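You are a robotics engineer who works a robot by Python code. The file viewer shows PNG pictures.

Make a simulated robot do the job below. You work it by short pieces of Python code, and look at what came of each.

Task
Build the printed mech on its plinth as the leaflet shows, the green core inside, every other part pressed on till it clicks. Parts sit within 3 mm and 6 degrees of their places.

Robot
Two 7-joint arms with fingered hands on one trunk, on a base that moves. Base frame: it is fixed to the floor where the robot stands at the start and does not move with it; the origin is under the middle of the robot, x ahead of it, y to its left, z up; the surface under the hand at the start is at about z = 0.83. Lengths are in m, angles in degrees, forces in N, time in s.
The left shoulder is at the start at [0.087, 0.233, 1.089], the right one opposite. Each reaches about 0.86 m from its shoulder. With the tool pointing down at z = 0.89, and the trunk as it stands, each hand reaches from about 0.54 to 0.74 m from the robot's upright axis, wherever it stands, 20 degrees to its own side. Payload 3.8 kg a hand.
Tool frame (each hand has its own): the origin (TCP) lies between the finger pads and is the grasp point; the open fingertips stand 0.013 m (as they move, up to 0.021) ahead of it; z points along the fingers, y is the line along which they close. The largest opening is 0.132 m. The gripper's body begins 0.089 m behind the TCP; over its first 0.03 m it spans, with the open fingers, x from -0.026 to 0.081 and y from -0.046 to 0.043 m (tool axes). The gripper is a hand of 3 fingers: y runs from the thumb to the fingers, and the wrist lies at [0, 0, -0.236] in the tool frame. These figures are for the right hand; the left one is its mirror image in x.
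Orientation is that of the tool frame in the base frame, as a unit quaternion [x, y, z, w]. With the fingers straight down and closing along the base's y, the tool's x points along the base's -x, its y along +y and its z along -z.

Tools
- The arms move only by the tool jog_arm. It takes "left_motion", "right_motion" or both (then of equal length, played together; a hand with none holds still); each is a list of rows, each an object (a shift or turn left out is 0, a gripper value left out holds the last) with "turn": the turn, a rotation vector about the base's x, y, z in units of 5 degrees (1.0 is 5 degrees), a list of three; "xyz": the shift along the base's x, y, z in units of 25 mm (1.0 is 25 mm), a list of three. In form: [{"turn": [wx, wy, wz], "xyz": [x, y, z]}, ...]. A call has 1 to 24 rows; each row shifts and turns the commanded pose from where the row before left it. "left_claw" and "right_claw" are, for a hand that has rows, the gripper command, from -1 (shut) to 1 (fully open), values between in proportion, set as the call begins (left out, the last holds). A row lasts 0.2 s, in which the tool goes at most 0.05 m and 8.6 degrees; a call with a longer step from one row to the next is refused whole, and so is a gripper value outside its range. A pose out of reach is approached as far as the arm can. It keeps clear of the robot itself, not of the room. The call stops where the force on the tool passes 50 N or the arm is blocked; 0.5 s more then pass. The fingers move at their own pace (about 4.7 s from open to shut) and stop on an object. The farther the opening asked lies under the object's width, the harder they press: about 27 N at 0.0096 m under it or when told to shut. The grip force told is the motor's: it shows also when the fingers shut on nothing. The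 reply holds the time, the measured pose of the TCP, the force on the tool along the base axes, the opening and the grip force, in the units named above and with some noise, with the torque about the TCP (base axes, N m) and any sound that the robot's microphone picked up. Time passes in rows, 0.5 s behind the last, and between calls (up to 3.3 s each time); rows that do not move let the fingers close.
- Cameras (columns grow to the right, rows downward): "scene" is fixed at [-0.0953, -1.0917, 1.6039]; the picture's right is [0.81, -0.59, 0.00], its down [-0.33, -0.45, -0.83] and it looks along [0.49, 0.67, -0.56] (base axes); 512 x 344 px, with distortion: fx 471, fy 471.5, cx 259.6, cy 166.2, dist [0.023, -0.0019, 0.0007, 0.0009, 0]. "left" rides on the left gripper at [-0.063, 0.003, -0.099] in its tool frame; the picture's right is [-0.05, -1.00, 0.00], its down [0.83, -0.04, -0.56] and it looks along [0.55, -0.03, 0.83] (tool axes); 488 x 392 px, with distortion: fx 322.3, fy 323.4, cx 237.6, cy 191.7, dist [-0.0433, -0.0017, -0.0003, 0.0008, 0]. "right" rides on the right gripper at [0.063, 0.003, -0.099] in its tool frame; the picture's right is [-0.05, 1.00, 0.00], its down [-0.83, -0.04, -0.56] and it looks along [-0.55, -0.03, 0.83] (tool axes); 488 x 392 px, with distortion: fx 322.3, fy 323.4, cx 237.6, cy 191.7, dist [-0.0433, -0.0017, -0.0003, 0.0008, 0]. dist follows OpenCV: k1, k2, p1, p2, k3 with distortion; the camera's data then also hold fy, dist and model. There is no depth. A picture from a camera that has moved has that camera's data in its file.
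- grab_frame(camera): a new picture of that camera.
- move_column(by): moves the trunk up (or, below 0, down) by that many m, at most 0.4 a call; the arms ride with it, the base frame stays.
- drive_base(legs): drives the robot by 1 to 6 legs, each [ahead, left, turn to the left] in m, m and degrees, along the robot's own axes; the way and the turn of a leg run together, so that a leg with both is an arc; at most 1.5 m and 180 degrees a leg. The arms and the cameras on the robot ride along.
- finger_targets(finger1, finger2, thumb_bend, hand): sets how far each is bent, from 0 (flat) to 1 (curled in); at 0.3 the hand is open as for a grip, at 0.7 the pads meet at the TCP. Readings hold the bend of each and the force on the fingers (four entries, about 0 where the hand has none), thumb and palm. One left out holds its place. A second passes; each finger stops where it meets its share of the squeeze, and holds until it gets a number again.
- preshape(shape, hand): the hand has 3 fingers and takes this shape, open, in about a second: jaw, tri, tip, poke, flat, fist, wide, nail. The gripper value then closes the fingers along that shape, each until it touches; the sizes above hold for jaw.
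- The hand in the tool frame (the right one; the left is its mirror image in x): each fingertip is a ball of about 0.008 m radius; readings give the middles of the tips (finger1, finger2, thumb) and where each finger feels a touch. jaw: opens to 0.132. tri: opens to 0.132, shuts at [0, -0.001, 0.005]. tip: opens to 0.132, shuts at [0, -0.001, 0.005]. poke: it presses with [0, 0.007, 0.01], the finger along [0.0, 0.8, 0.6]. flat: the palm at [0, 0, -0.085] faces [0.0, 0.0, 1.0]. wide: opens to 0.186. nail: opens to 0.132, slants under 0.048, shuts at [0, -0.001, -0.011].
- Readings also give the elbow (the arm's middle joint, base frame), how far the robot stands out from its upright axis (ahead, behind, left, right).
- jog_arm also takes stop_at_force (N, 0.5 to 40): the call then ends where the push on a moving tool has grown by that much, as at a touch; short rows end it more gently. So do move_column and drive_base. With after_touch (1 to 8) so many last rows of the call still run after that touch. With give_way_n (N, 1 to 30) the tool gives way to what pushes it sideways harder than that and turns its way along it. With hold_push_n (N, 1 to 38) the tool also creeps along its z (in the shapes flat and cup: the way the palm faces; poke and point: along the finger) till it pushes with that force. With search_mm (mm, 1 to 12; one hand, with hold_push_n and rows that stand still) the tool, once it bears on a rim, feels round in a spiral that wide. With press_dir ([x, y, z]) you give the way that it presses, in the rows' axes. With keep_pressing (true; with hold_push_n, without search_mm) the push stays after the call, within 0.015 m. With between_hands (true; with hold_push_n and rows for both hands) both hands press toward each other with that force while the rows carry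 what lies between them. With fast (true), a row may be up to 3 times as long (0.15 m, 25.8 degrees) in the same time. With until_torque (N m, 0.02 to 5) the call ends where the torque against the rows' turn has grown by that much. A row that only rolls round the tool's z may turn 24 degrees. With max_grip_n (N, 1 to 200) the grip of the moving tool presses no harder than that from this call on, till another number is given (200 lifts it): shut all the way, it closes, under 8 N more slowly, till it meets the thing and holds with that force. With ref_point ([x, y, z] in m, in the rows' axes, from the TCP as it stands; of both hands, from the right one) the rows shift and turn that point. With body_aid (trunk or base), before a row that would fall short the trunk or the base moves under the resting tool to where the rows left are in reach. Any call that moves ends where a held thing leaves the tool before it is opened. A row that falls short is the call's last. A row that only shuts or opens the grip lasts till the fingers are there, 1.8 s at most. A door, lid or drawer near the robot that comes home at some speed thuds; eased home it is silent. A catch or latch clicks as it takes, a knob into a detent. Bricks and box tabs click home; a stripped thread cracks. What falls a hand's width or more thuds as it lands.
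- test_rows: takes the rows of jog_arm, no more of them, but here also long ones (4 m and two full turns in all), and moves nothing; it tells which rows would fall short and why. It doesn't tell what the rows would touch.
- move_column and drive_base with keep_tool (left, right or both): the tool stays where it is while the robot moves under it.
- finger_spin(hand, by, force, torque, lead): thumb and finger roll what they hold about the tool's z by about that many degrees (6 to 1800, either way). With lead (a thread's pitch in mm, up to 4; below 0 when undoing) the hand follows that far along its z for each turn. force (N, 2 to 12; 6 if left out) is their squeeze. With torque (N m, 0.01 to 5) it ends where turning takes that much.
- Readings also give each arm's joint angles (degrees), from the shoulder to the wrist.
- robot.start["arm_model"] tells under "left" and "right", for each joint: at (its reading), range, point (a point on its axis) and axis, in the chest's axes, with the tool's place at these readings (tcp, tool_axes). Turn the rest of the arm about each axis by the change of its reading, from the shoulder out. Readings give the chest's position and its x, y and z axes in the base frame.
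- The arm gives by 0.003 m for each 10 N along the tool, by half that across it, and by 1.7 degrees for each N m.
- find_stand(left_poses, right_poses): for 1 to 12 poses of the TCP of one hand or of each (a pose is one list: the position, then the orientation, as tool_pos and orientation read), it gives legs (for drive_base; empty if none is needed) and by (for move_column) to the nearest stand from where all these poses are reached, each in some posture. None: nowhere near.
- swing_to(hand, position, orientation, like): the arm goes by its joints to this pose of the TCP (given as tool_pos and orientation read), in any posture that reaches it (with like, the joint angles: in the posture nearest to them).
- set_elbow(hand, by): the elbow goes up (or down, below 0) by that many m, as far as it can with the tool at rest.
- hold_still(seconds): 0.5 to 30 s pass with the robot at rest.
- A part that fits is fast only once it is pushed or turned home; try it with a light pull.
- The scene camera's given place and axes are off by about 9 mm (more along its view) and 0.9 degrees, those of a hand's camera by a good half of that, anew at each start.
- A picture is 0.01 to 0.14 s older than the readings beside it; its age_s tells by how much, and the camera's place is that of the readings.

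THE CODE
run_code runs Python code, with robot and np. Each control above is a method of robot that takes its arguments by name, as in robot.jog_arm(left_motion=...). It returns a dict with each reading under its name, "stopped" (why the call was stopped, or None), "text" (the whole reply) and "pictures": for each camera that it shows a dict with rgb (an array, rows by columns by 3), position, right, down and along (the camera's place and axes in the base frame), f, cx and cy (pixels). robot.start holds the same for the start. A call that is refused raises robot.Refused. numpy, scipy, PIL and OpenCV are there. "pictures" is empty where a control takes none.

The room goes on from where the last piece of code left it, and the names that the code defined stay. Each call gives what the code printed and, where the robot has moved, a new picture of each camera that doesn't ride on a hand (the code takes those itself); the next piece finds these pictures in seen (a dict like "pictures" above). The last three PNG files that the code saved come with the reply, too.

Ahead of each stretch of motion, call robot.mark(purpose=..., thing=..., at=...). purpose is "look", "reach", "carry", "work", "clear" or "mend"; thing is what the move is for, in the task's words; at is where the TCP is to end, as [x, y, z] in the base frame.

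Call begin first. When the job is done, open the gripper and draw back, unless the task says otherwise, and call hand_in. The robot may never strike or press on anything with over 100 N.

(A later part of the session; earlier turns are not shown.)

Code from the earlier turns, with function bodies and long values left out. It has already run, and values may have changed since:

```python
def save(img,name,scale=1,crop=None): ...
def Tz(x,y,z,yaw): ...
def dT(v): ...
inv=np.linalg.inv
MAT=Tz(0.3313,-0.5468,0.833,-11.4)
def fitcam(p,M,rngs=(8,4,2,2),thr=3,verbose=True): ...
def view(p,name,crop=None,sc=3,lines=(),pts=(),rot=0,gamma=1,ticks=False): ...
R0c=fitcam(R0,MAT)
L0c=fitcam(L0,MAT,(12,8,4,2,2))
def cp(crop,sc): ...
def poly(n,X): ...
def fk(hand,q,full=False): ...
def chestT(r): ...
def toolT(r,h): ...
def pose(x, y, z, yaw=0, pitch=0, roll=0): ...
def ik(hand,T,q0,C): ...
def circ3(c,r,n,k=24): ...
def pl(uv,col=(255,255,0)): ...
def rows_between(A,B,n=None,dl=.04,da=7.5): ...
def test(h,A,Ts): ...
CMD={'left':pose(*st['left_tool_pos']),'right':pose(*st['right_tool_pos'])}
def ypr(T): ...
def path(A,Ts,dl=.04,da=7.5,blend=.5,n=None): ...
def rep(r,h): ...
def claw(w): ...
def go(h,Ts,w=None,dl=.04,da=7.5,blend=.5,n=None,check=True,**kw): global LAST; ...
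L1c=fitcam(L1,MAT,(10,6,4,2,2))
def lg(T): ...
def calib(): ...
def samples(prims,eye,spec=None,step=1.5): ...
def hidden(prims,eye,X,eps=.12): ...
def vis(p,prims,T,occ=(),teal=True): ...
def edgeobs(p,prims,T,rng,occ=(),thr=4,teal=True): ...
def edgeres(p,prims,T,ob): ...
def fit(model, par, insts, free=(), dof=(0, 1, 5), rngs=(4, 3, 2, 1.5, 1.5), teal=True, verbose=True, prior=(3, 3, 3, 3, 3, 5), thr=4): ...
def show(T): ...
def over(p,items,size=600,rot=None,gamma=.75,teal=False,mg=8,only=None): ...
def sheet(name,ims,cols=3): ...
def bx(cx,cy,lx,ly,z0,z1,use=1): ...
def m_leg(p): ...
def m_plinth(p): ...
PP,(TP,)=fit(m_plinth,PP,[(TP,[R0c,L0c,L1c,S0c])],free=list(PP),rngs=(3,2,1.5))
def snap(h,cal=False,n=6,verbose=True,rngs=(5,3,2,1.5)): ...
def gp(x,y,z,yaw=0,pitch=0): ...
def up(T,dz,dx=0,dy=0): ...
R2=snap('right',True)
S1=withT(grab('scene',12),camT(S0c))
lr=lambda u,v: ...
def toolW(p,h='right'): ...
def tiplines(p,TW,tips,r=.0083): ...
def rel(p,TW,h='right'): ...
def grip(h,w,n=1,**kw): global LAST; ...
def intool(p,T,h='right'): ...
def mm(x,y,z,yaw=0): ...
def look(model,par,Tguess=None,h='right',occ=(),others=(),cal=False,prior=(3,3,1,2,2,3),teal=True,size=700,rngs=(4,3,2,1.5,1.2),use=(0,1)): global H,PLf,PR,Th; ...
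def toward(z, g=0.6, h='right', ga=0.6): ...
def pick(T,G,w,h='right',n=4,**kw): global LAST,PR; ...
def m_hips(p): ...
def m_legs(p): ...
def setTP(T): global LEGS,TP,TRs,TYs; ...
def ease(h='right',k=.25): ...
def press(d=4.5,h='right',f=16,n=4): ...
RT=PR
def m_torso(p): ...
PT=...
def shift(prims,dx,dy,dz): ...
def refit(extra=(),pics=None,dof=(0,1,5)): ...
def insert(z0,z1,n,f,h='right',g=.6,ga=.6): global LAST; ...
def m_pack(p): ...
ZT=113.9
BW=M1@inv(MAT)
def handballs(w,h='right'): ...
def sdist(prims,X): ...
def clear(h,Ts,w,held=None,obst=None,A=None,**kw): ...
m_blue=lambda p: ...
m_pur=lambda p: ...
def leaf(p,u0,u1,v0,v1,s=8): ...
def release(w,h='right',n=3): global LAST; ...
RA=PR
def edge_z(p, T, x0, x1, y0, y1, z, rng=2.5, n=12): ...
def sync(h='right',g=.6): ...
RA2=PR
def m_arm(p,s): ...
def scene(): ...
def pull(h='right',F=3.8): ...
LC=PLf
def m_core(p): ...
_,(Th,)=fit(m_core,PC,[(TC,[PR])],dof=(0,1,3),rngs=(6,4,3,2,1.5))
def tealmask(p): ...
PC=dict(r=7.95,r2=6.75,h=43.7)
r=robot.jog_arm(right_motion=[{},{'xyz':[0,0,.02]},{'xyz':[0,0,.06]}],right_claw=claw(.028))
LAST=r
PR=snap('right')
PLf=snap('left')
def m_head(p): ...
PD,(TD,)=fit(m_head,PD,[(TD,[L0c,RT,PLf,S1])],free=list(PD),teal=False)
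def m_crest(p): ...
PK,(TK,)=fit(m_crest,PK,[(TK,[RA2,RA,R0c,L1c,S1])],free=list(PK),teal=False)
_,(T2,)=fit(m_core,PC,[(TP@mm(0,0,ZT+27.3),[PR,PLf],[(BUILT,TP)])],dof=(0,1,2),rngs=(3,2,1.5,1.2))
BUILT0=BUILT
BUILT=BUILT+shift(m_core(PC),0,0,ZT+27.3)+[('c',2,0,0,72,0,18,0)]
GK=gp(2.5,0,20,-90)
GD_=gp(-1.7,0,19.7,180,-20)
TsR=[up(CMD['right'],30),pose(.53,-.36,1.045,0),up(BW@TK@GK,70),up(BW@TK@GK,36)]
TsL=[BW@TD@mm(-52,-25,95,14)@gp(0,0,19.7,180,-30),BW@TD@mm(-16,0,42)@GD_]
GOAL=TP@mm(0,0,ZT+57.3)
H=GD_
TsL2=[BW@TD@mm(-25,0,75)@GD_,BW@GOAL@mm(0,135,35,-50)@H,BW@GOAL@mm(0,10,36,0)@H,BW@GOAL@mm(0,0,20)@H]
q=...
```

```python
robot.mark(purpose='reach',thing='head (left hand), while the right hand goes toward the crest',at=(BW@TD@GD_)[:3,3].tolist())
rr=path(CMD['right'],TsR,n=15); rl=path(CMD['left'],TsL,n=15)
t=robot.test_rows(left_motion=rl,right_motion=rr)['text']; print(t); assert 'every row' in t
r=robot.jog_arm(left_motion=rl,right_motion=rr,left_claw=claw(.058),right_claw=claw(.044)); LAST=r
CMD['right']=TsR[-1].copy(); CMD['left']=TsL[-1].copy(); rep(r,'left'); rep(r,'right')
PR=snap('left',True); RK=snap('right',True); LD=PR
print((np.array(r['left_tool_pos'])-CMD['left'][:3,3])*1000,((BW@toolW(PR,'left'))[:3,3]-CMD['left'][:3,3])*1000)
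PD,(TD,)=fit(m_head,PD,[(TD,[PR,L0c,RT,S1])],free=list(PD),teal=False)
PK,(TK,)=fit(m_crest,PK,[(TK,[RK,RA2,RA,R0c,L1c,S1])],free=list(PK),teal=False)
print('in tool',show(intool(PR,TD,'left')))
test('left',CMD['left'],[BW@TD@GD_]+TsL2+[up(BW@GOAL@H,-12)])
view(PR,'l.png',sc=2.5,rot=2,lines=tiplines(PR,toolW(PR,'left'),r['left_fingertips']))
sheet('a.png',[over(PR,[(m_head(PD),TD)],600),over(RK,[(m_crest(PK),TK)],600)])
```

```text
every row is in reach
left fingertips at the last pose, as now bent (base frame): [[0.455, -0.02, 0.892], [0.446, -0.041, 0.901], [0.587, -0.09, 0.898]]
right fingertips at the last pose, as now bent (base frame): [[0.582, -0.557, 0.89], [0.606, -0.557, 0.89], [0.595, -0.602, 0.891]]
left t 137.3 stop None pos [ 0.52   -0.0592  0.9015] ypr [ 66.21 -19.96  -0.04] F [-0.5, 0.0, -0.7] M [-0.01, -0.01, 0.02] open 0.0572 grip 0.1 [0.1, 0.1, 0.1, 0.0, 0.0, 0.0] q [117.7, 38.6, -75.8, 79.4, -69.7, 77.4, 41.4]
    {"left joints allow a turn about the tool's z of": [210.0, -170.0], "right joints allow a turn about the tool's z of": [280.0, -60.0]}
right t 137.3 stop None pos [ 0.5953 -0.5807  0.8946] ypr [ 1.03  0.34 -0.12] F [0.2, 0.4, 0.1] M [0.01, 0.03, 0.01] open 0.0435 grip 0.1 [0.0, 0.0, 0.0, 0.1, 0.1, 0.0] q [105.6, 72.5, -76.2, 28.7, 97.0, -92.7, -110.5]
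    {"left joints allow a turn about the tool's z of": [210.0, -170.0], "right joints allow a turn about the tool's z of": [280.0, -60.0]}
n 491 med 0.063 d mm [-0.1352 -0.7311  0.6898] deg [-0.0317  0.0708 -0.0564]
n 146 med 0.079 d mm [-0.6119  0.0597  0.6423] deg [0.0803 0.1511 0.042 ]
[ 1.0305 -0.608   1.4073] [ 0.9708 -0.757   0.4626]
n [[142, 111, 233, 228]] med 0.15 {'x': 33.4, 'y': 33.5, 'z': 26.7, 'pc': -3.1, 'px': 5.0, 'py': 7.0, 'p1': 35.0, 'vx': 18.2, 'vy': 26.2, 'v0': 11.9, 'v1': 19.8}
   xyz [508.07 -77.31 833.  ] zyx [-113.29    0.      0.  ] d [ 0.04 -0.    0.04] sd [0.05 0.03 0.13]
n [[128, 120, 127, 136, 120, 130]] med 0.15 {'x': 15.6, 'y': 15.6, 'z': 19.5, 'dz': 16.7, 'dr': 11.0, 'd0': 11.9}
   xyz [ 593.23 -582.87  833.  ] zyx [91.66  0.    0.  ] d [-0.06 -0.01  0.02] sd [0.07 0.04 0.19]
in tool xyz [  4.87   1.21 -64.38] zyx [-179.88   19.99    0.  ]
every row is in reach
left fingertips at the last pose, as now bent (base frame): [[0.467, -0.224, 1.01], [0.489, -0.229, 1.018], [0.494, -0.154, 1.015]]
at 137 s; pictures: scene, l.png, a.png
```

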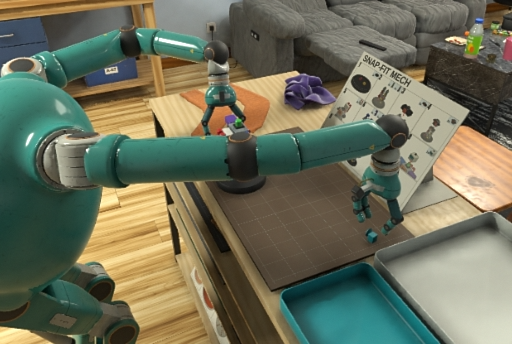

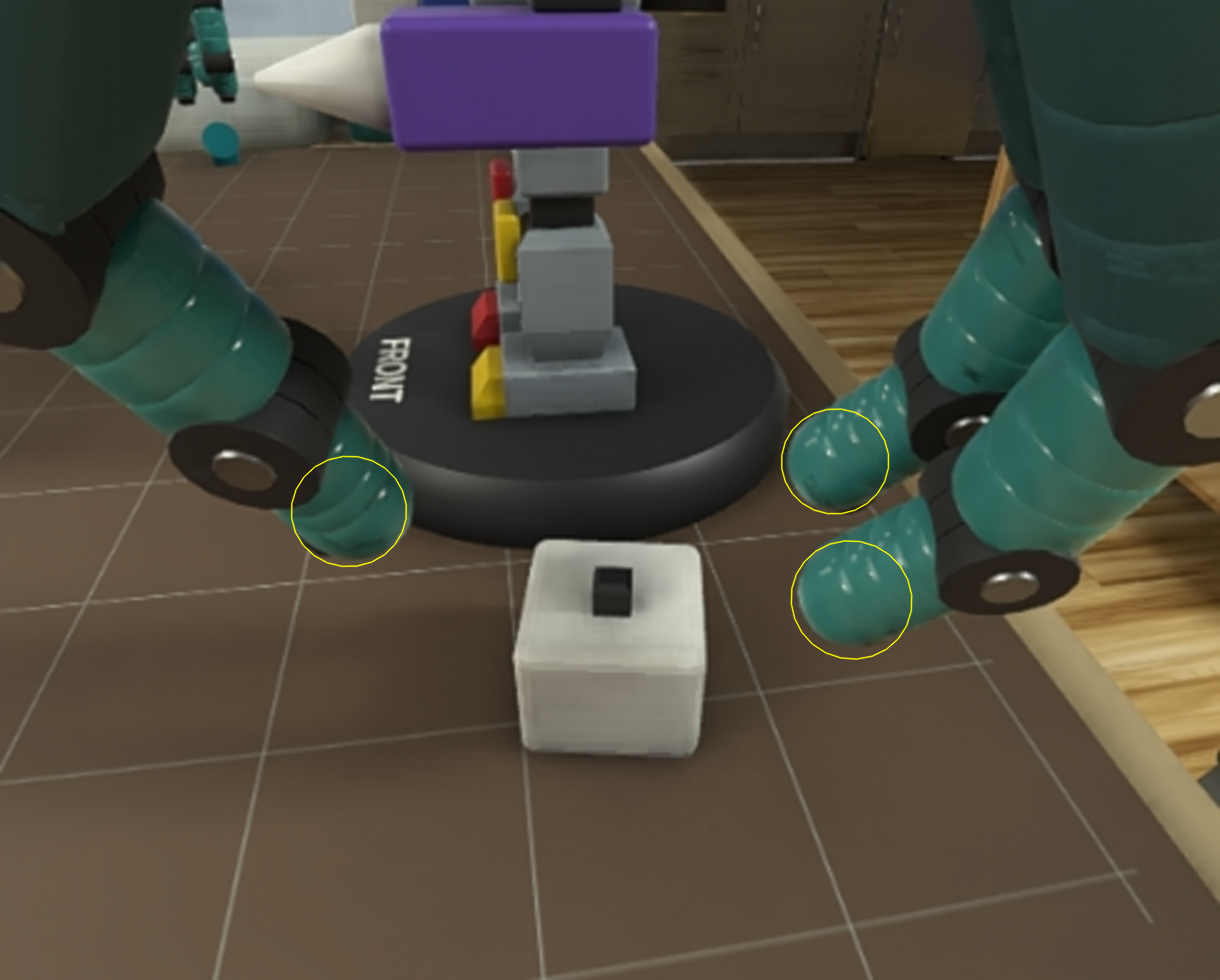

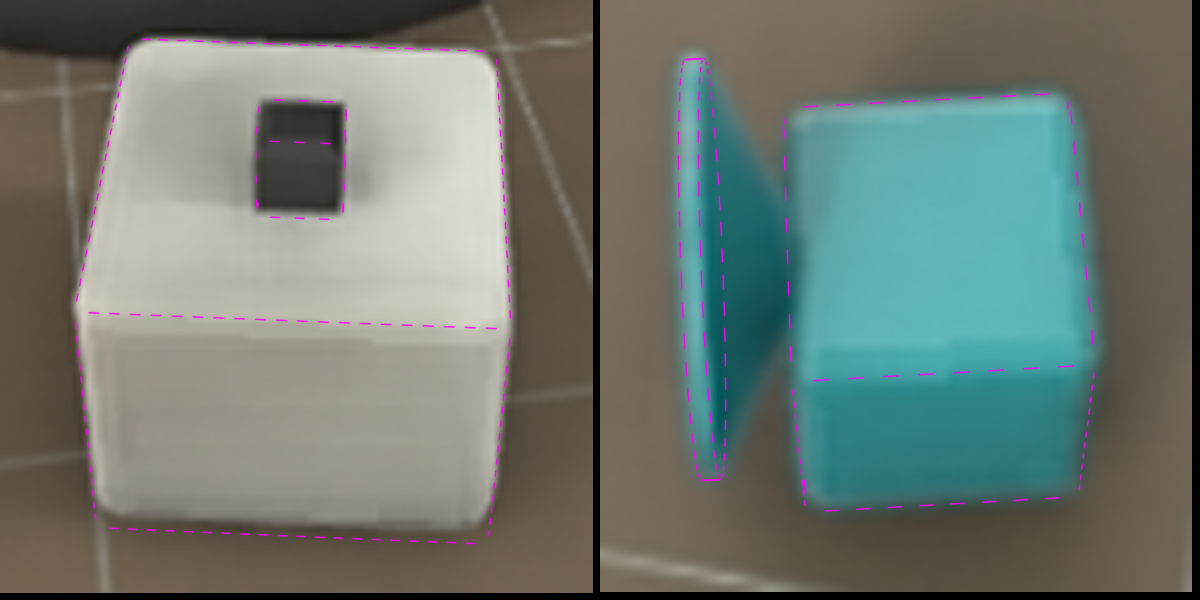

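```python
def m_head(p): return [bx(0,0,p['x'],p['y'],p['z0'],p['z']),bx(p['pc'],0,p['px'],p['py'],p['p0'],p['p1']),('b',p['x']/2,p['vx'],-p['vy']/2,p['vy']/2,p['v0'],p['v1'])]
PD.update(z0=1.5,px=7,py=7,p1=33.8,p0=28,pc=-3)
PD,(TD,)=fit(m_head,PD,[(TD,[LD,L0c,RT,S1])],free=[k for k in PD if k not in('px','py')],teal=False,rngs=(2,1.5,1.2))
M1,XC=calib(); BW=M1@inv(MAT)
r=pick(TD,GD_,.046,h='left',n=5,max_grip_n=200)
def lookL(Tguess=None,prior=(2,2,.5,1.5,1.5,3),rngs=(4,3,2,1.5,1.2),dof=range(6),occ=(),cal=False):
    global PR,Th,H,SS
    PR=snap('left',cal); SS=scene()
    T0=toolW(PR,'left')@inv(H) if Tguess is None else Tguess
    _,(Th,)=fit(m_head,PD,[(T0,[PR])],dof=dof,rngs=rngs,prior=prior)
    H=inv(Th)@toolW(PR,'left'); print('in tool',show(GD_@inv(H))); print('vs goal',show(inv(GOAL)@Th))
    sheet('a.png',[over(p,[(m_head(PD),Th)]+list(occ),700,only=1,mg=m) for p,m in((PR,35),(SS,12))])
lookL(TD)
```

```text
n [[152, 109, 227, 227]] med 0.15 {'x': 33.4, 'y': 33.5, 'z': 26.7, 'pc': -3.0, 'p1': 33.9, 'vx': 18.2, 'vy': 26.1, 'v0': 11.9, 'v1': 19.7, 'z0': 1.7, 'p0': 28.2}
   xyz [508.06 -77.32 833.  ] zyx [-113.32    0.      0.  ] d [ 0.02 -0.   -0.02] sd [0.04 0.03 0.13]
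mat d [ 0.4544  3.4332  5.8769 -5.0069] sd [0.128  0.0871 0.4502 0.3302 0.0904 0.2555 0.3851]
[[-0.2   0.58  0.89  0.03 -0.14 -0.05]
 [-0.17 -0.46  0.4  -0.04  0.02 -0.04]
 [-0.1  -0.09 -0.06 -0.02 -0.01  0.06]
 [-0.05 -0.04 -0.2  -0.01  0.02 -0.  ]
 [ 0.25  0.1  -0.43  0.01 -0.03  0.  ]
 [ 0.17  1.04 -0.72 -0.06  0.03  0.02]
 [-0.16 -0.07  0.86 -0.08 -0.16 -0.01]
 [-0.23  0.17 -0.65  0.11  0.03 -0.09]
 [ 0.47 -0.26  0.11 -0.09 -0.07  0.02]
 [-0.54  0.34  0.82  0.11  0.05 -0.03]
 [ 0.08 -0.63 -1.03  0.08  0.03  0.07]
 [-0.48 -0.69  0.21 -0.19  0.08 -0.08]
 [-0.48 -0.2  -0.19 -0.07 -0.05  0.06]
 [ 0.39 -0.45 -0.51  0.08 -0.08  0.02]
 [ 0.03 -0.97 -0.02 -0.09 -0.04 -0.05]
 [ 0.59  0.5  -0.18  0.05  0.    0.01]
 [ 0.13 -0.64 -0.03 -0.03 -0.03 -0.01]
 [-1.12  0.    1.05 -0.03 -0.18  0.04]
 [ 0.67  1.5   0.21 -0.01  0.09 -0.07]
 [ 0.23 -0.01 -0.63  0.04  0.06 -0.03]
 [-0.27  0.26  1.01  0.12  0.07 -0.06]
 [-0.07  0.88 -0.56  0.05  0.03  0.14]
 [-0.2  -0.25  0.19  0.05  0.04  0.15]
 [ 1.02  1.24 -0.85  0.06 -0.05 -0.05]
 [ 0.59 -0.28 -0.19 -0.07  0.11 -0.01]
 [ 0.05 -0.5  -0.7   0.15 -0.04 -0.02]
 [ 0.82 -0.61  0.04  0.09  0.   -0.03]
 [-0.07 -0.5   0.18 -0.04 -0.02  0.07]
 [ 0.11 -0.28 -0.32 -0.06  0.03  0.04]
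 [-0.49  0.31 -0.27 -0.05  0.11 -0.  ]
 [-0.75  0.3   0.21  0.07  0.03  0.08]
 [-0.11  0.05  0.71  0.02  0.02 -0.06]
 [-0.13 -0.29  0.67 -0.17  0.05 -0.06]]
[ 0.0635  0.0038 -0.1009] [-0.0652  0.0069 -0.0976]
left t 138.8 stop None pos [ 0.5142 -0.0742  0.8577] ypr [ 66.27 -20.14  -0.07] F [-0.9, -0.3, 0.0] M [0.02, -0.02, 0.02] open 0.0462 grip 0.1 [0.0, 0.0, 0.0, 0.0, 0.0, 0.1] q [115.3, 35.9, -78.9, 79.5, -71.7, 72.5, 42.1]
    {"left joints allow a turn about the tool's z of": [210.0, -170.0]}
grasp error (tool axes) [ 0.0099  1.5514 -0.5528] [ 0.0127 -0.1855 -0.107 ]
left t 140.2 stop None pos [ 0.5126 -0.0742  0.8588] ypr [ 66.27 -20.14  -0.07] F [0.1, -0.4, -0.5] M [-0.03, -0.02, 0.02] open 0.0305 grip 26.8 [12.0, 12.3, 0.1, 0.0, 24.5, 0.1] q [115.2, 36.1, -78.9, 79.8, -71.8, 72.4, 42.2]
    {'left_mean force': [-0.01, 0.14, 0.16], 'left_touch': [[-0.012, 0.0177, 0.0048], [0.0111, 0.0178, 0.0045], [0.0004, -0.016, 0.0026]], 'right_mean force': [-0.12, 0.07, 0.08], "left joints allow a turn about the tool's z of": [210.0, -170.0]}
[[-0.0118, 0.0236, 0.0052], [0.0118, 0.0233, 0.0054], [-0.0003, -0.0215, 0.0024]]
n 287 med 0.076 d mm [-0.0779 -1.0363  0.0666] deg [-0.042  -0.0246 -0.0116]
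n [[103]] med 0.17 {}
   xyz [507.13 -75.72 834.3 ] zyx [-112.95   -0.44    0.96] d [-1.1  -1.49  1.3   0.96 -0.44  0.37] sd [0.23 0.14 0.16 0.28 0.2  0.33]
in tool xyz [-1.26 -2.02  1.89] zyx [ 0.48 -0.26  0.92]
vs goal xyz [  -0.39  120.71 -169.9 ] zyx [-100.99   -0.44    0.96]
at 140 s; pictures: scene, a.png
```

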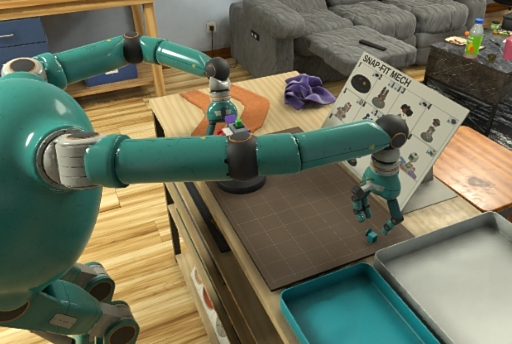

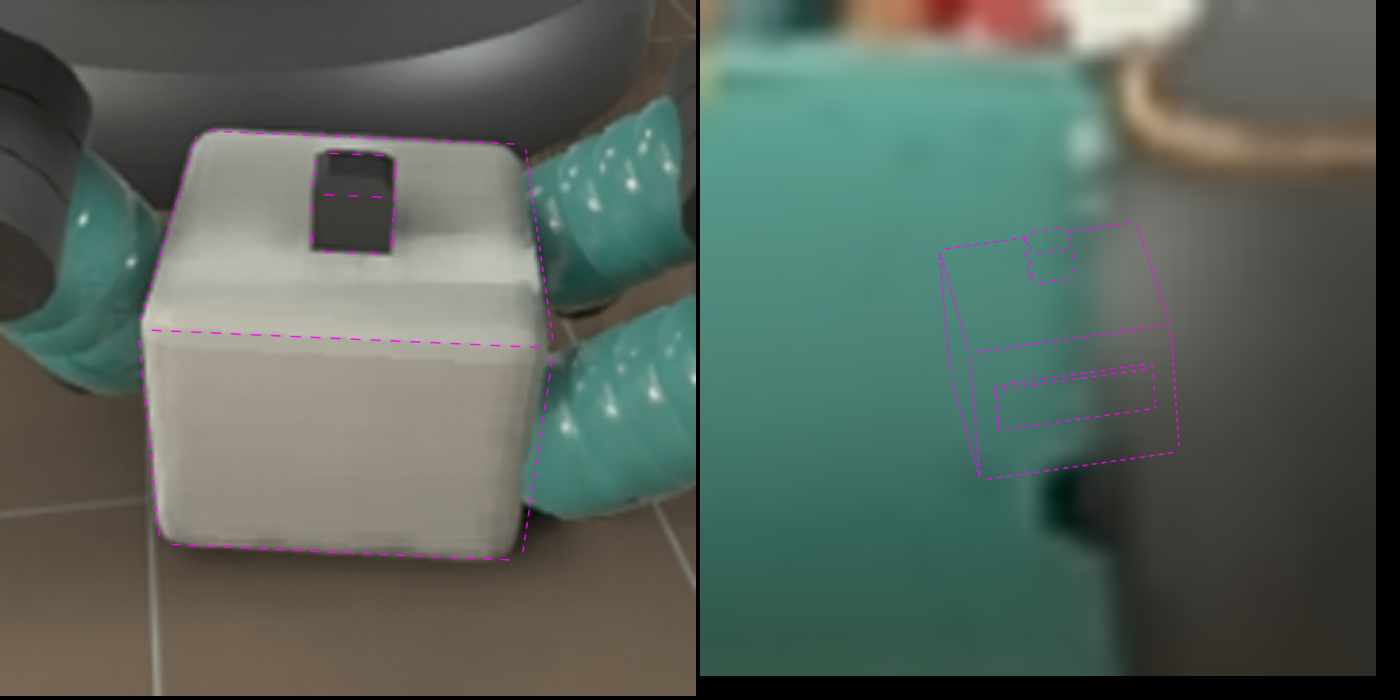

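```python
_,(Th,)=fit(m_head,PD,[(TD@mm(-.5,-1.5,.9),[PR])],dof=(1,2,3,4,5),rngs=(3,2,1.5,1.2)); H=inv(Th)@toolW(PR,'left')
TsL2=[up(CMD['left'],75,5,12),BW@GOAL@mm(0,125,35,-50)@H,BW@GOAL@mm(0,10,38,0)@H,BW@GOAL@mm(0,0,21)@H]
c=clear('left',TsL2,.03,m_head(PD),dl=.035,da=8); assert c.min()>=4
robot.mark(purpose='carry',thing='head',at=(BW@GOAL@H)[:3,3].tolist())
r=go('left',TsL2,dl=.035,da=8)
Hd=H.copy()
lookL(dof=(1,2,3,5),occ=[(BUILT,TP)],cal=True)
oc=[(m_head(PD),Th)]
T=refit(oc,[PR])
_,(TTs,)=fit(m_torso,PT,[(TP@mm(0,0,ZT),[PR],oc+[(BUILT[-16:],TP)])],rngs=(3,2,1.5,1.2))
_,(T2,)=fit(m_core,PC,[(TP@mm(0,0,ZT+27.3),[PR],oc+[(BUILT0,TP)])],dof=(0,1),rngs=(3,2,1.5,1.2)); print('core',show(inv(TP@mm(0,0,ZT))@T2))
_,(T3,)=fit(m_head,PD,[(Th,[PR,SS])],dof=range(6),rngs=(2,1.5,1.2)); print('with scene',show(inv(GOAL)@T3))
view(PR,'l.png',sc=2.5,rot=2)
```

```text
n [[109]] med 0.17 {}
   xyz [507.07 -76.35 833.96] zyx [-112.88   -0.67    1.2 ] d [ 0.2   0.06  1.2  -0.66  0.45] sd [0.12 0.06 0.25 0.17 0.28]
17 rows
 hand [37 45 42 39 38 35 33 34 43 52 47 44 42 32 25 19 15] 
 held [30 37 38 39 38 38 36 36 40 46 43 43 41 30 24 17 13] 
 other hand [414 416 422 429 432 435 434 434 434 425 408 390 372 351 331 313 305]
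left t 144.1 stop None pos [ 0.4854 -0.1893  1.0479] ypr [167.39 -19.71   1.19] F [0.9, 0.5, 0.0] M [0.0, -0.02, -0.02] open 0.0305 grip 26.8 [12.6, 12.9, 0.0, 0.1, 25.4, 0.0] q [151.7, 18.0, -89.0, 69.5, -71.6, 79.8, 160.1]
    {'left_touch': [[-0.0118, 0.0179, 0.0053], [0.0108, 0.018, 0.0049], [-0.0005, -0.0158, 0.003]], "left joints allow a turn about the tool's z of": [330.0, -10.0]}
n 305 med 0.11 d mm [ 0.5908  0.5621 -1.1992] deg [-0.061   0.0635  0.0375]
n [[99]] med 0.18 {}
   xyz [ 482.6  -193.1  1025.15] zyx [-12.01  -0.25  -0.01] d [ 0.19  0.01 -0.12  0.13] sd [0.12 0.06 0.26 0.29]
in tool xyz [-0.66 -1.64  1.56] zyx [ 0.69 -0.49  1.04]
vs goal xyz [-0.07  0.8  20.95] zyx [-0.05 -0.25 -0.01]
n [[839]] med 0.37 {}
   xyz [ 482.68 -193.83  833.  ] zyx [-12.02   0.     0.  ] d [ 0.16  0.1  -0.06] sd [0.03 0.03 0.04]
n [[198]] med 0.49 {}
   xyz [ 482.16 -193.95  946.9 ] zyx [-10.82   0.     0.  ] d [-0.33 -0.13  1.14] sd [0.08 0.05 0.2 ]
n [[17]] med 0.15 {}
   xyz [ 478.82 -193.16  974.2 ] zyx [-11.96   0.     0.  ] d [-3.75 -0.05] sd [0.2  0.11]
core xyz [-3.75 -0.05 27.3 ] zyx [0. 0. 0.]
n [[98, 80]] med 0.16 {}
   xyz [ 481.95 -193.17 1025.55] zyx [-12.41  -0.27  -0.27] d [-0.61 -0.2   0.4  -0.27 -0.02 -0.41] sd [0.21 0.15 0.15 0.31 0.23 0.36]
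with scene xyz [-0.69  0.6  21.35] zyx [-0.46 -0.27 -0.27]
at 144 s; pictures: scene, a.png, l.png
```

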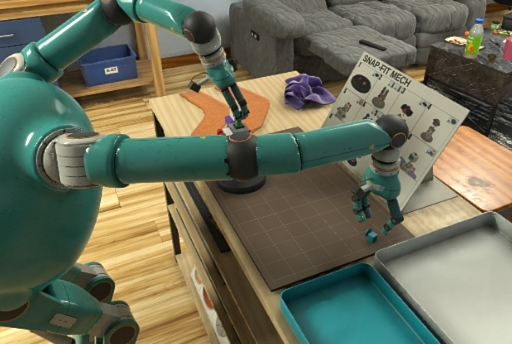

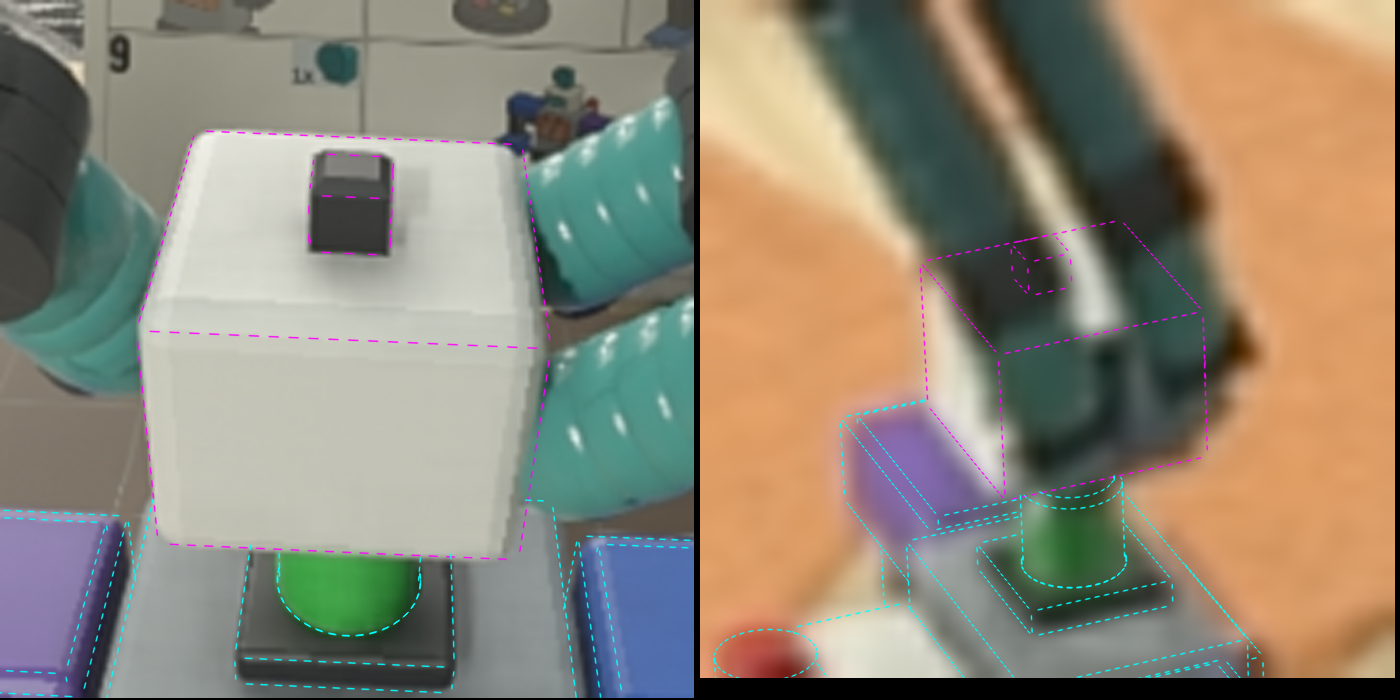

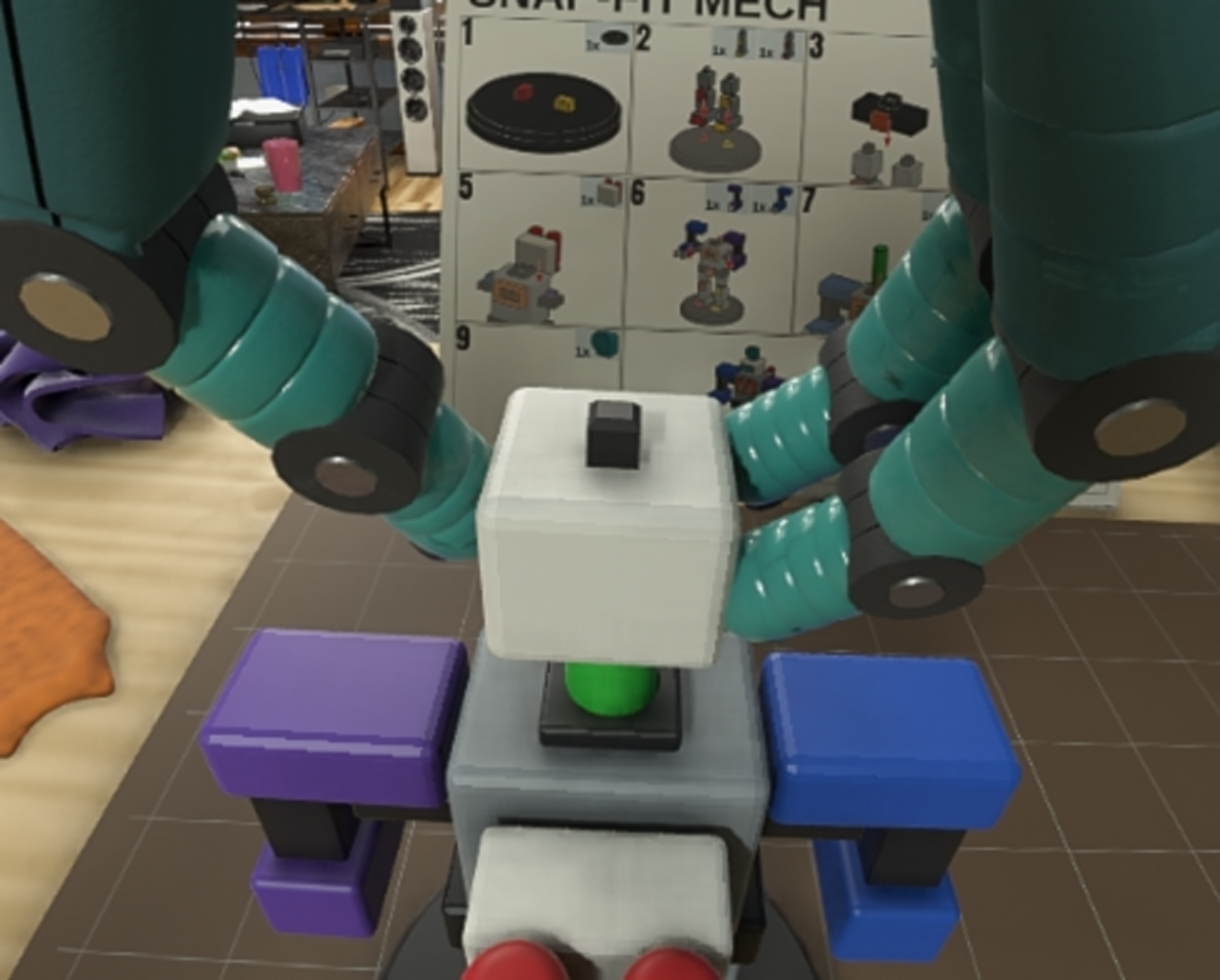

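```python
robot.mark(purpose='work',thing='head: press onto the torso',at=(BW@GOAL@H)[:3,3].tolist())
r=insert(16.5,-1,8,6,h='left',g=.5,ga=.4)
lookL(dof=(1,2,3,5),occ=[(BUILT,TP)])
```

```text
left t 146.4 stop None pos [ 0.4864 -0.1907  1.028 ] ypr [167.38 -19.82   1.18] F [0.6, 0.1, 1.7] M [-0.03, 0.03, 0.05] open 0.0306 grip 27.0 [12.8, 12.9, 0.0, 0.0, 25.8, 0.0] q [150.2, 17.8, -90.0, 71.6, -73.0, 77.6, 161.8]
    {'left_touch': [[-0.0117, 0.0181, 0.0047], [0.0102, 0.0186, 0.0049], [0.0004, -0.0162, 0.0015]], "left joints allow a turn about the tool's z of": [330.0, -10.0]}
n 277 med 0.093 d mm [ 1.1462 -0.3601 -0.7944] deg [-0.0396 -0.1295  0.0262]
n [[102]] med 0.2 {}
   xyz [ 483.4  -194.43 1004.37] zyx [-12.35  -0.35  -0.43] d [-0.07  0.14 -0.32 -0.19] sd [0.12 0.06 0.25 0.32]
in tool xyz [-0.66 -1.7   1.7 ] zyx [ 0.5  -0.48  0.73]
vs goal xyz [ 0.99 -0.35  0.17] zyx [-0.39 -0.35 -0.43]
at 146 s; pictures: scene, a.png
```

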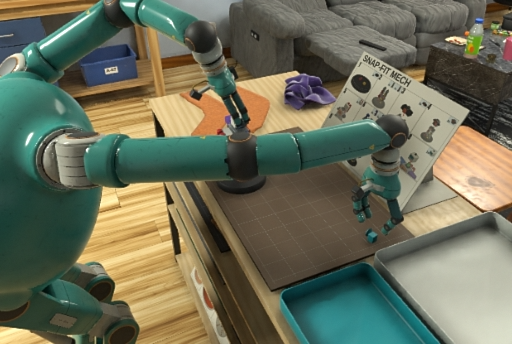

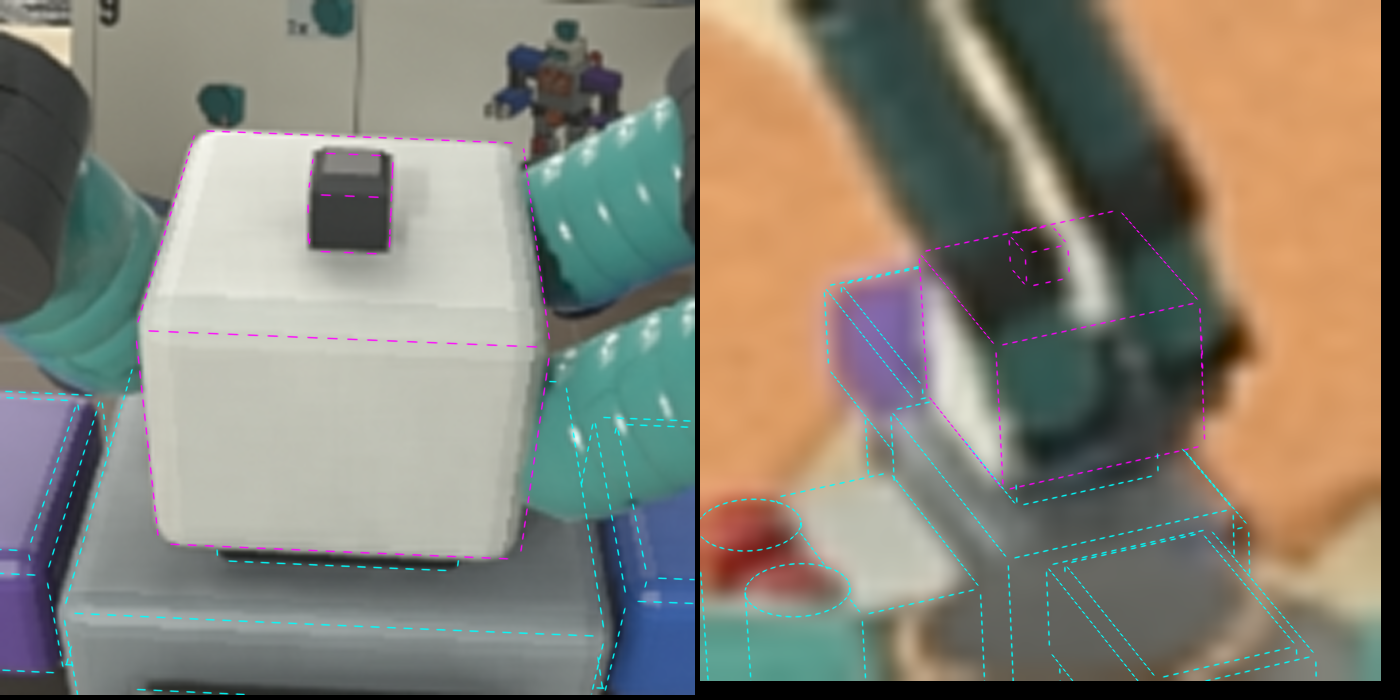

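```python
r=go('left',[up(CMD['left'],-5,-.3)],n=4,stop_at_force=14)
lookL(dof=(1,2,3,5),occ=[(BUILT,TP)])
```

```text
left t 147.3 stop None pos [ 0.4859 -0.1903  1.0278] ypr [167.4  -19.95   1.29] F [0.5, -0.8, 7.1] M [0.06, 0.04, 0.01] open 0.0309 grip 26.7 [14.4, 12.0, 0.0, 0.0, 25.3, 0.0] q [150.1, 17.8, -90.0, 71.6, -73.1, 77.4, 161.8]
    {'left_touch': [[-0.0122, 0.018, 0.0036], [0.0115, 0.0183, 0.005], [0.0001, -0.0161, 0.0034]], "left joints allow a turn about the tool's z of": [330.0, -10.0]}
n 271 med 0.096 d mm [ 0.8385 -0.2278  0.4429] deg [ 0.0227 -0.0812 -0.0079]
n [[105]] med 0.23 {}
   xyz [ 483.93 -194.12 1003.37] zyx [-13.    -0.42  -0.94] d [ 0.37 -0.08 -0.41 -0.7 ] sd [0.14 0.06 0.26 0.39]
in tool xyz [-0.66 -1.34  1.62] zyx [-0.2  -0.48  0.33]
vs goal xyz [ 1.44  0.07 -0.83] zyx [-1.05 -0.42 -0.94]
at 147 s; pictures: scene, a.png
```

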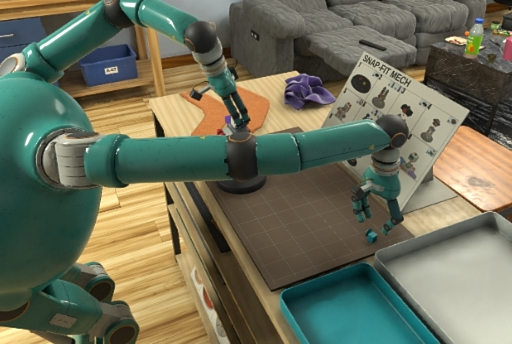

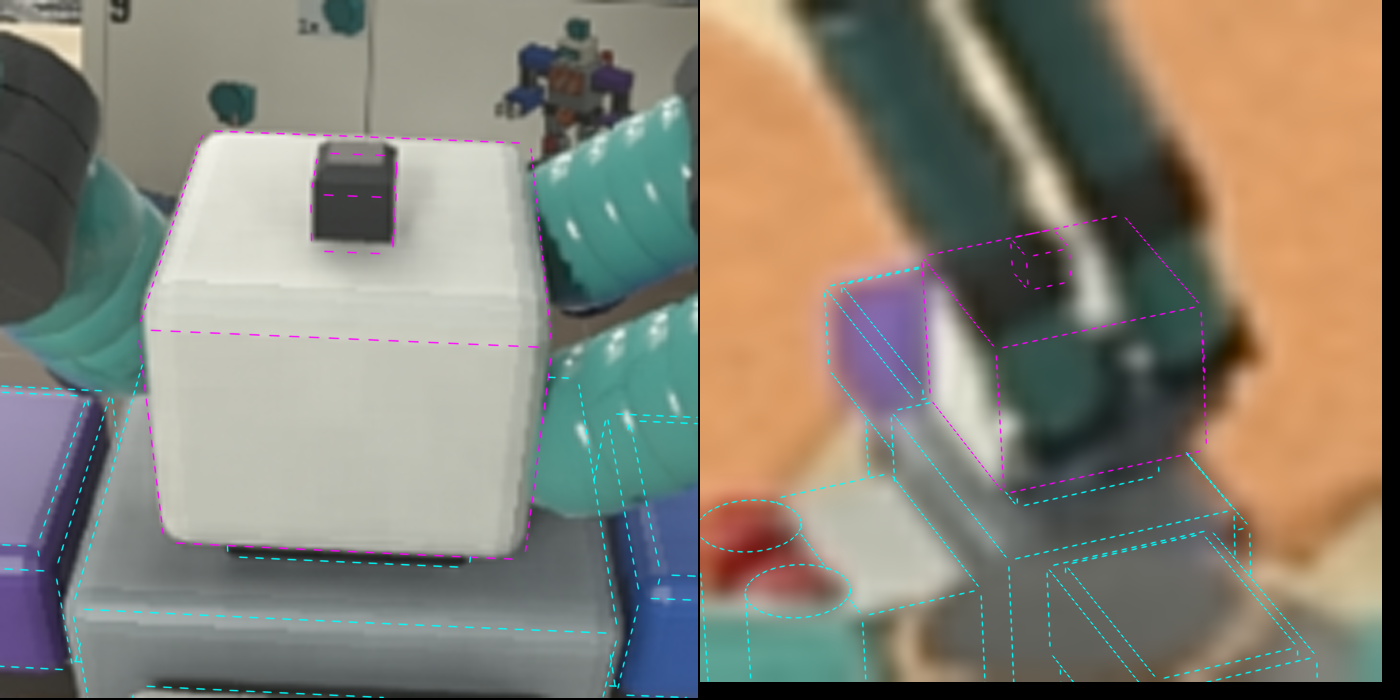

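```python
for pit in (0,2.5):
    _,(T3,)=fit(m_head,PD,[(Th@dT([-.0003,0,.0005,0,np.radians(pit),0]),[PR,SS])],dof=range(6),rngs=(3,2,1.5,1.2)); print('with scene',show(inv(GOAL)@T3))
    _,(T4,)=fit(m_head,PD,[(Th@dT([-.0003,0,.0005,0,np.radians(pit),0]),[PR])],dof=range(6),rngs=(3,2,1.5,1.2)); print('alone',show(inv(GOAL)@T4))
sheet('a.png',[over(PR,[(m_head(PD),T3),(BUILT,TP)],800,only=1,mg=25)])
save(np.hstack([leaf(R2,150,230,10,95,12)[:1000],leaf(LC,330,400,95,180,12)[:1000]]),'b.png')
```

```text
n [[110, 64]] med 0.15 {}
   xyz [ 484.54 -194.06 1002.98] zyx [-12.86  -0.75  -0.65] d [ 0.89  0.2  -0.89  0.29 -0.33  0.14] sd [0.2  0.15 0.14 0.27 0.21 0.36]
with scene xyz [ 2.03  0.26 -1.22] zyx [-0.9  -0.75 -0.65]
n [[110]] med 0.17 {}
   xyz [ 484.6  -194.06 1002.94] zyx [-12.81  -0.76  -0.63] d [ 0.94  0.22 -0.93  0.31 -0.34  0.19] sd [0.21 0.15 0.15 0.27 0.22 0.37]
alone xyz [ 2.08  0.27 -1.26] zyx [-0.85 -0.76 -0.63]
n [[90, 68]] med 0.2 {}
   xyz [ 482.52 -194.1  1004.16] zyx [-13.18   2.37  -1.37] d [-1.08 -0.31  0.24 -0.42  0.29 -0.13] sd [0.25 0.14 0.16 0.27 0.29 0.33]
with scene xyz [ 0.06 -0.2  -0.04] zyx [-1.22  2.37 -1.37]
n [[89]] med 0.16 {}
   xyz [ 482.5  -194.1  1004.17] zyx [-13.11   2.4   -1.36] d [-1.1  -0.31  0.25 -0.42  0.32 -0.06] sd [0.26 0.14 0.16 0.27 0.3  0.33]
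alone xyz [ 0.04 -0.2  -0.03] zyx [-1.16  2.4  -1.36]
at 147 s; pictures: a.png, b.png
```

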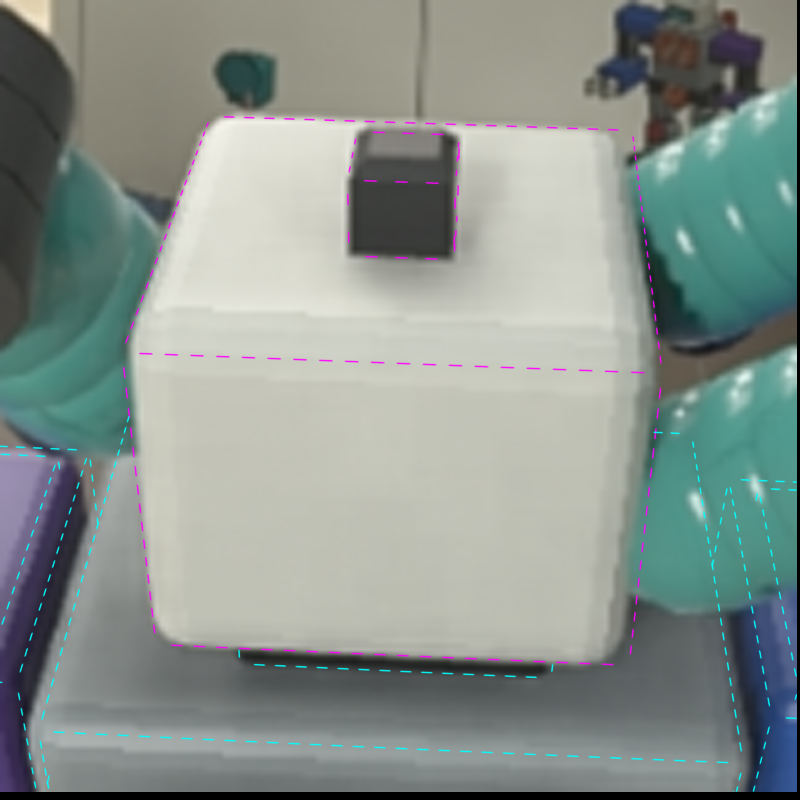

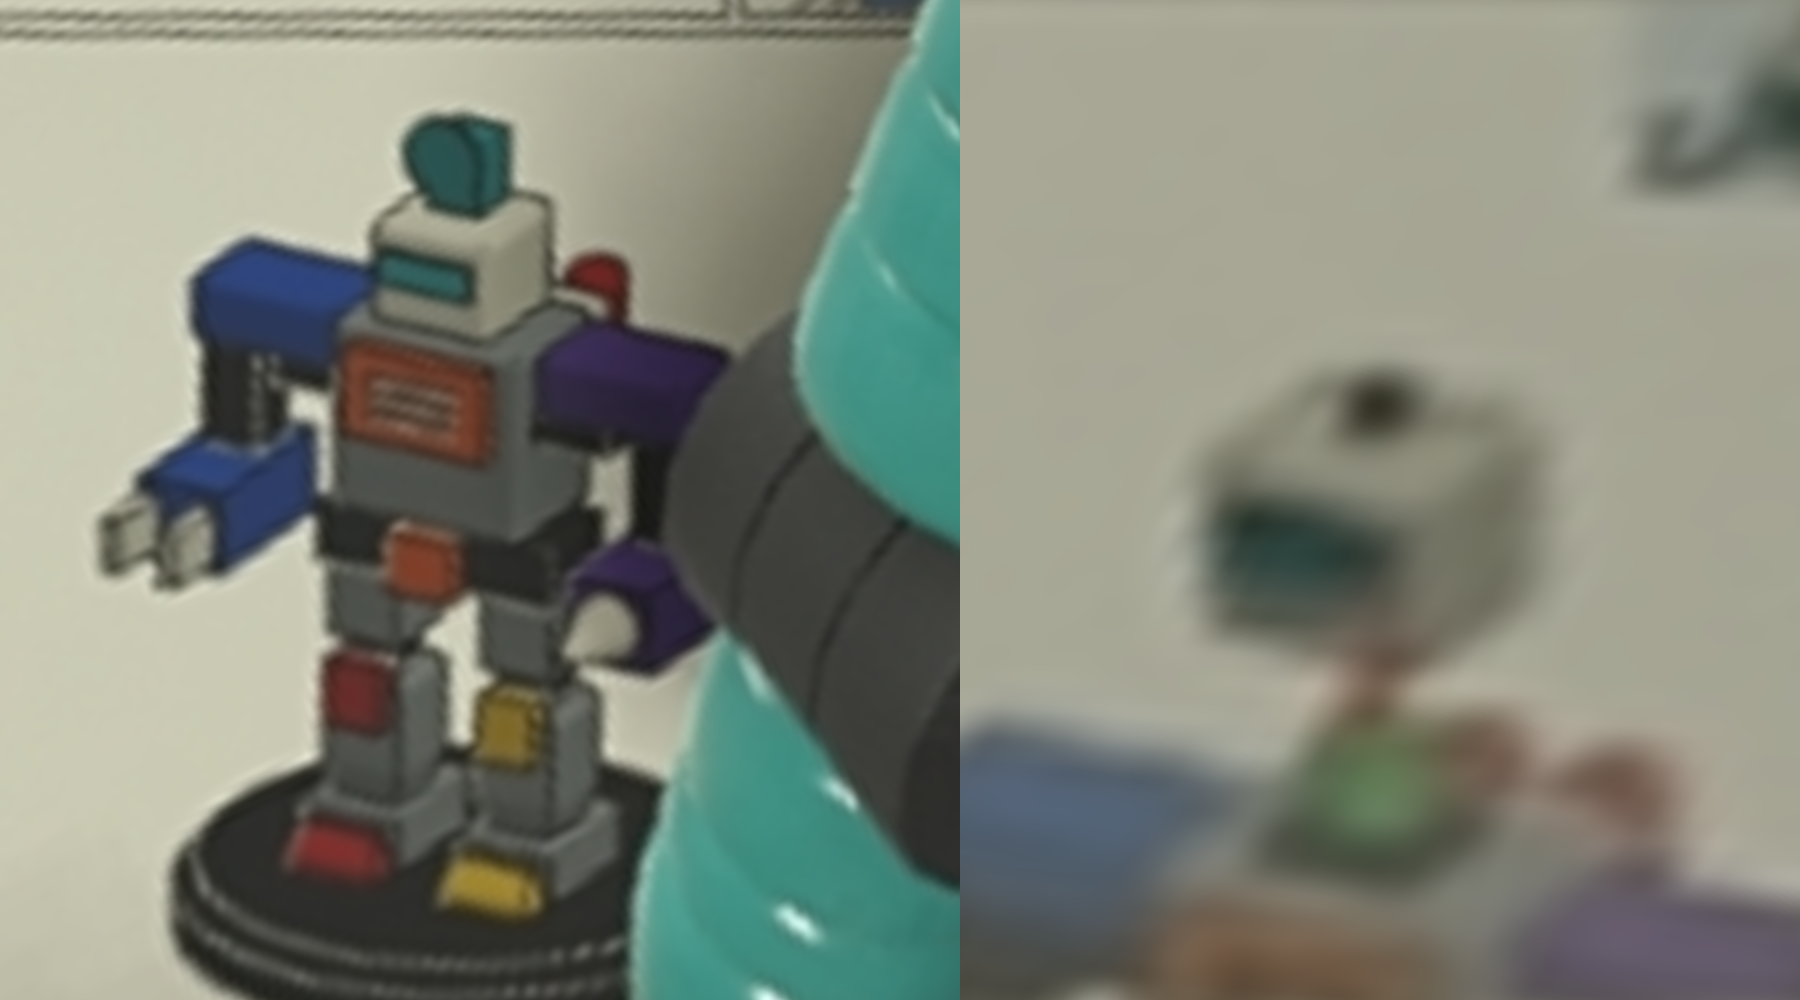

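```python
GOAL=TP@mm(0,0,ZT+52.8); Th=T4; H=inv(Th)@toolW(PR,'left')
def mech(dx,dy): return (TP[:3,:3]@[dx,dy,0])[:2]
r=go('left',[up(CMD['left'],5,*mech(-.9,0))],n=3)
lookL(occ=[(BUILT,TP)],prior=(.5,2,.5,2,2,3))
_,(T4,)=fit(m_head,PD,[(toolW(PR,'left')@inv(Hd),[PR])],dof=range(6),rngs=(3,2,1.5,1.2),prior=(.5,2,.5,2,2,3)); print('alone',show(inv(GOAL)@T4))
```

```text
left t 148.0 stop None pos [ 0.4849 -0.1896  1.0293] ypr [167.41 -19.84   1.3 ] F [1.5, -2.3, 1.5] M [-0.02, 0.01, 0.01] open 0.0307 grip 27.1 [14.1, 12.4, 0.0, 0.0, 24.1, 0.0] q [150.2, 18.0, -89.9, 71.9, -73.0, 77.6, 161.9]
    {'left_touch': [[-0.0123, 0.0183, 0.0035], [0.0128, 0.018, 0.0045], [-0.0003, -0.0154, 0.0044]], "left joints allow a turn about the tool's z of": [330.0, -10.0]}
n 279 med 0.096 d mm [ 0.6553 -0.4585  0.8865] deg [ 0.0468 -0.0747  0.0021]
n [[103]] med 0.17 {}
   xyz [ 482.27 -193.89 1004.82] zyx [-12.86   0.36  -1.77] d [ 0.72 -0.12 -0.34 -0.42 -2.19  0.2 ] sd [0.23 0.14 0.15 0.27 0.21 0.33]
in tool xyz [-1.35 -1.77  2.04] zyx [-0.04  0.16 -0.51]
vs goal xyz [-0.23 -0.05  5.12] zyx [-0.9   0.36 -1.77]
n [[103]] med 0.16 {}
   xyz [ 482.35 -193.89 1004.77] zyx [-12.81   0.33  -1.76] d [-0.62  0.1   0.45 -1.65  0.61 -0.55] sd [0.24 0.14 0.17 0.27 0.21 0.33]
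alone xyz [-0.15 -0.03  5.07] zyx [-0.85  0.33 -1.76]
at 148 s; pictures: scene, a.png
```

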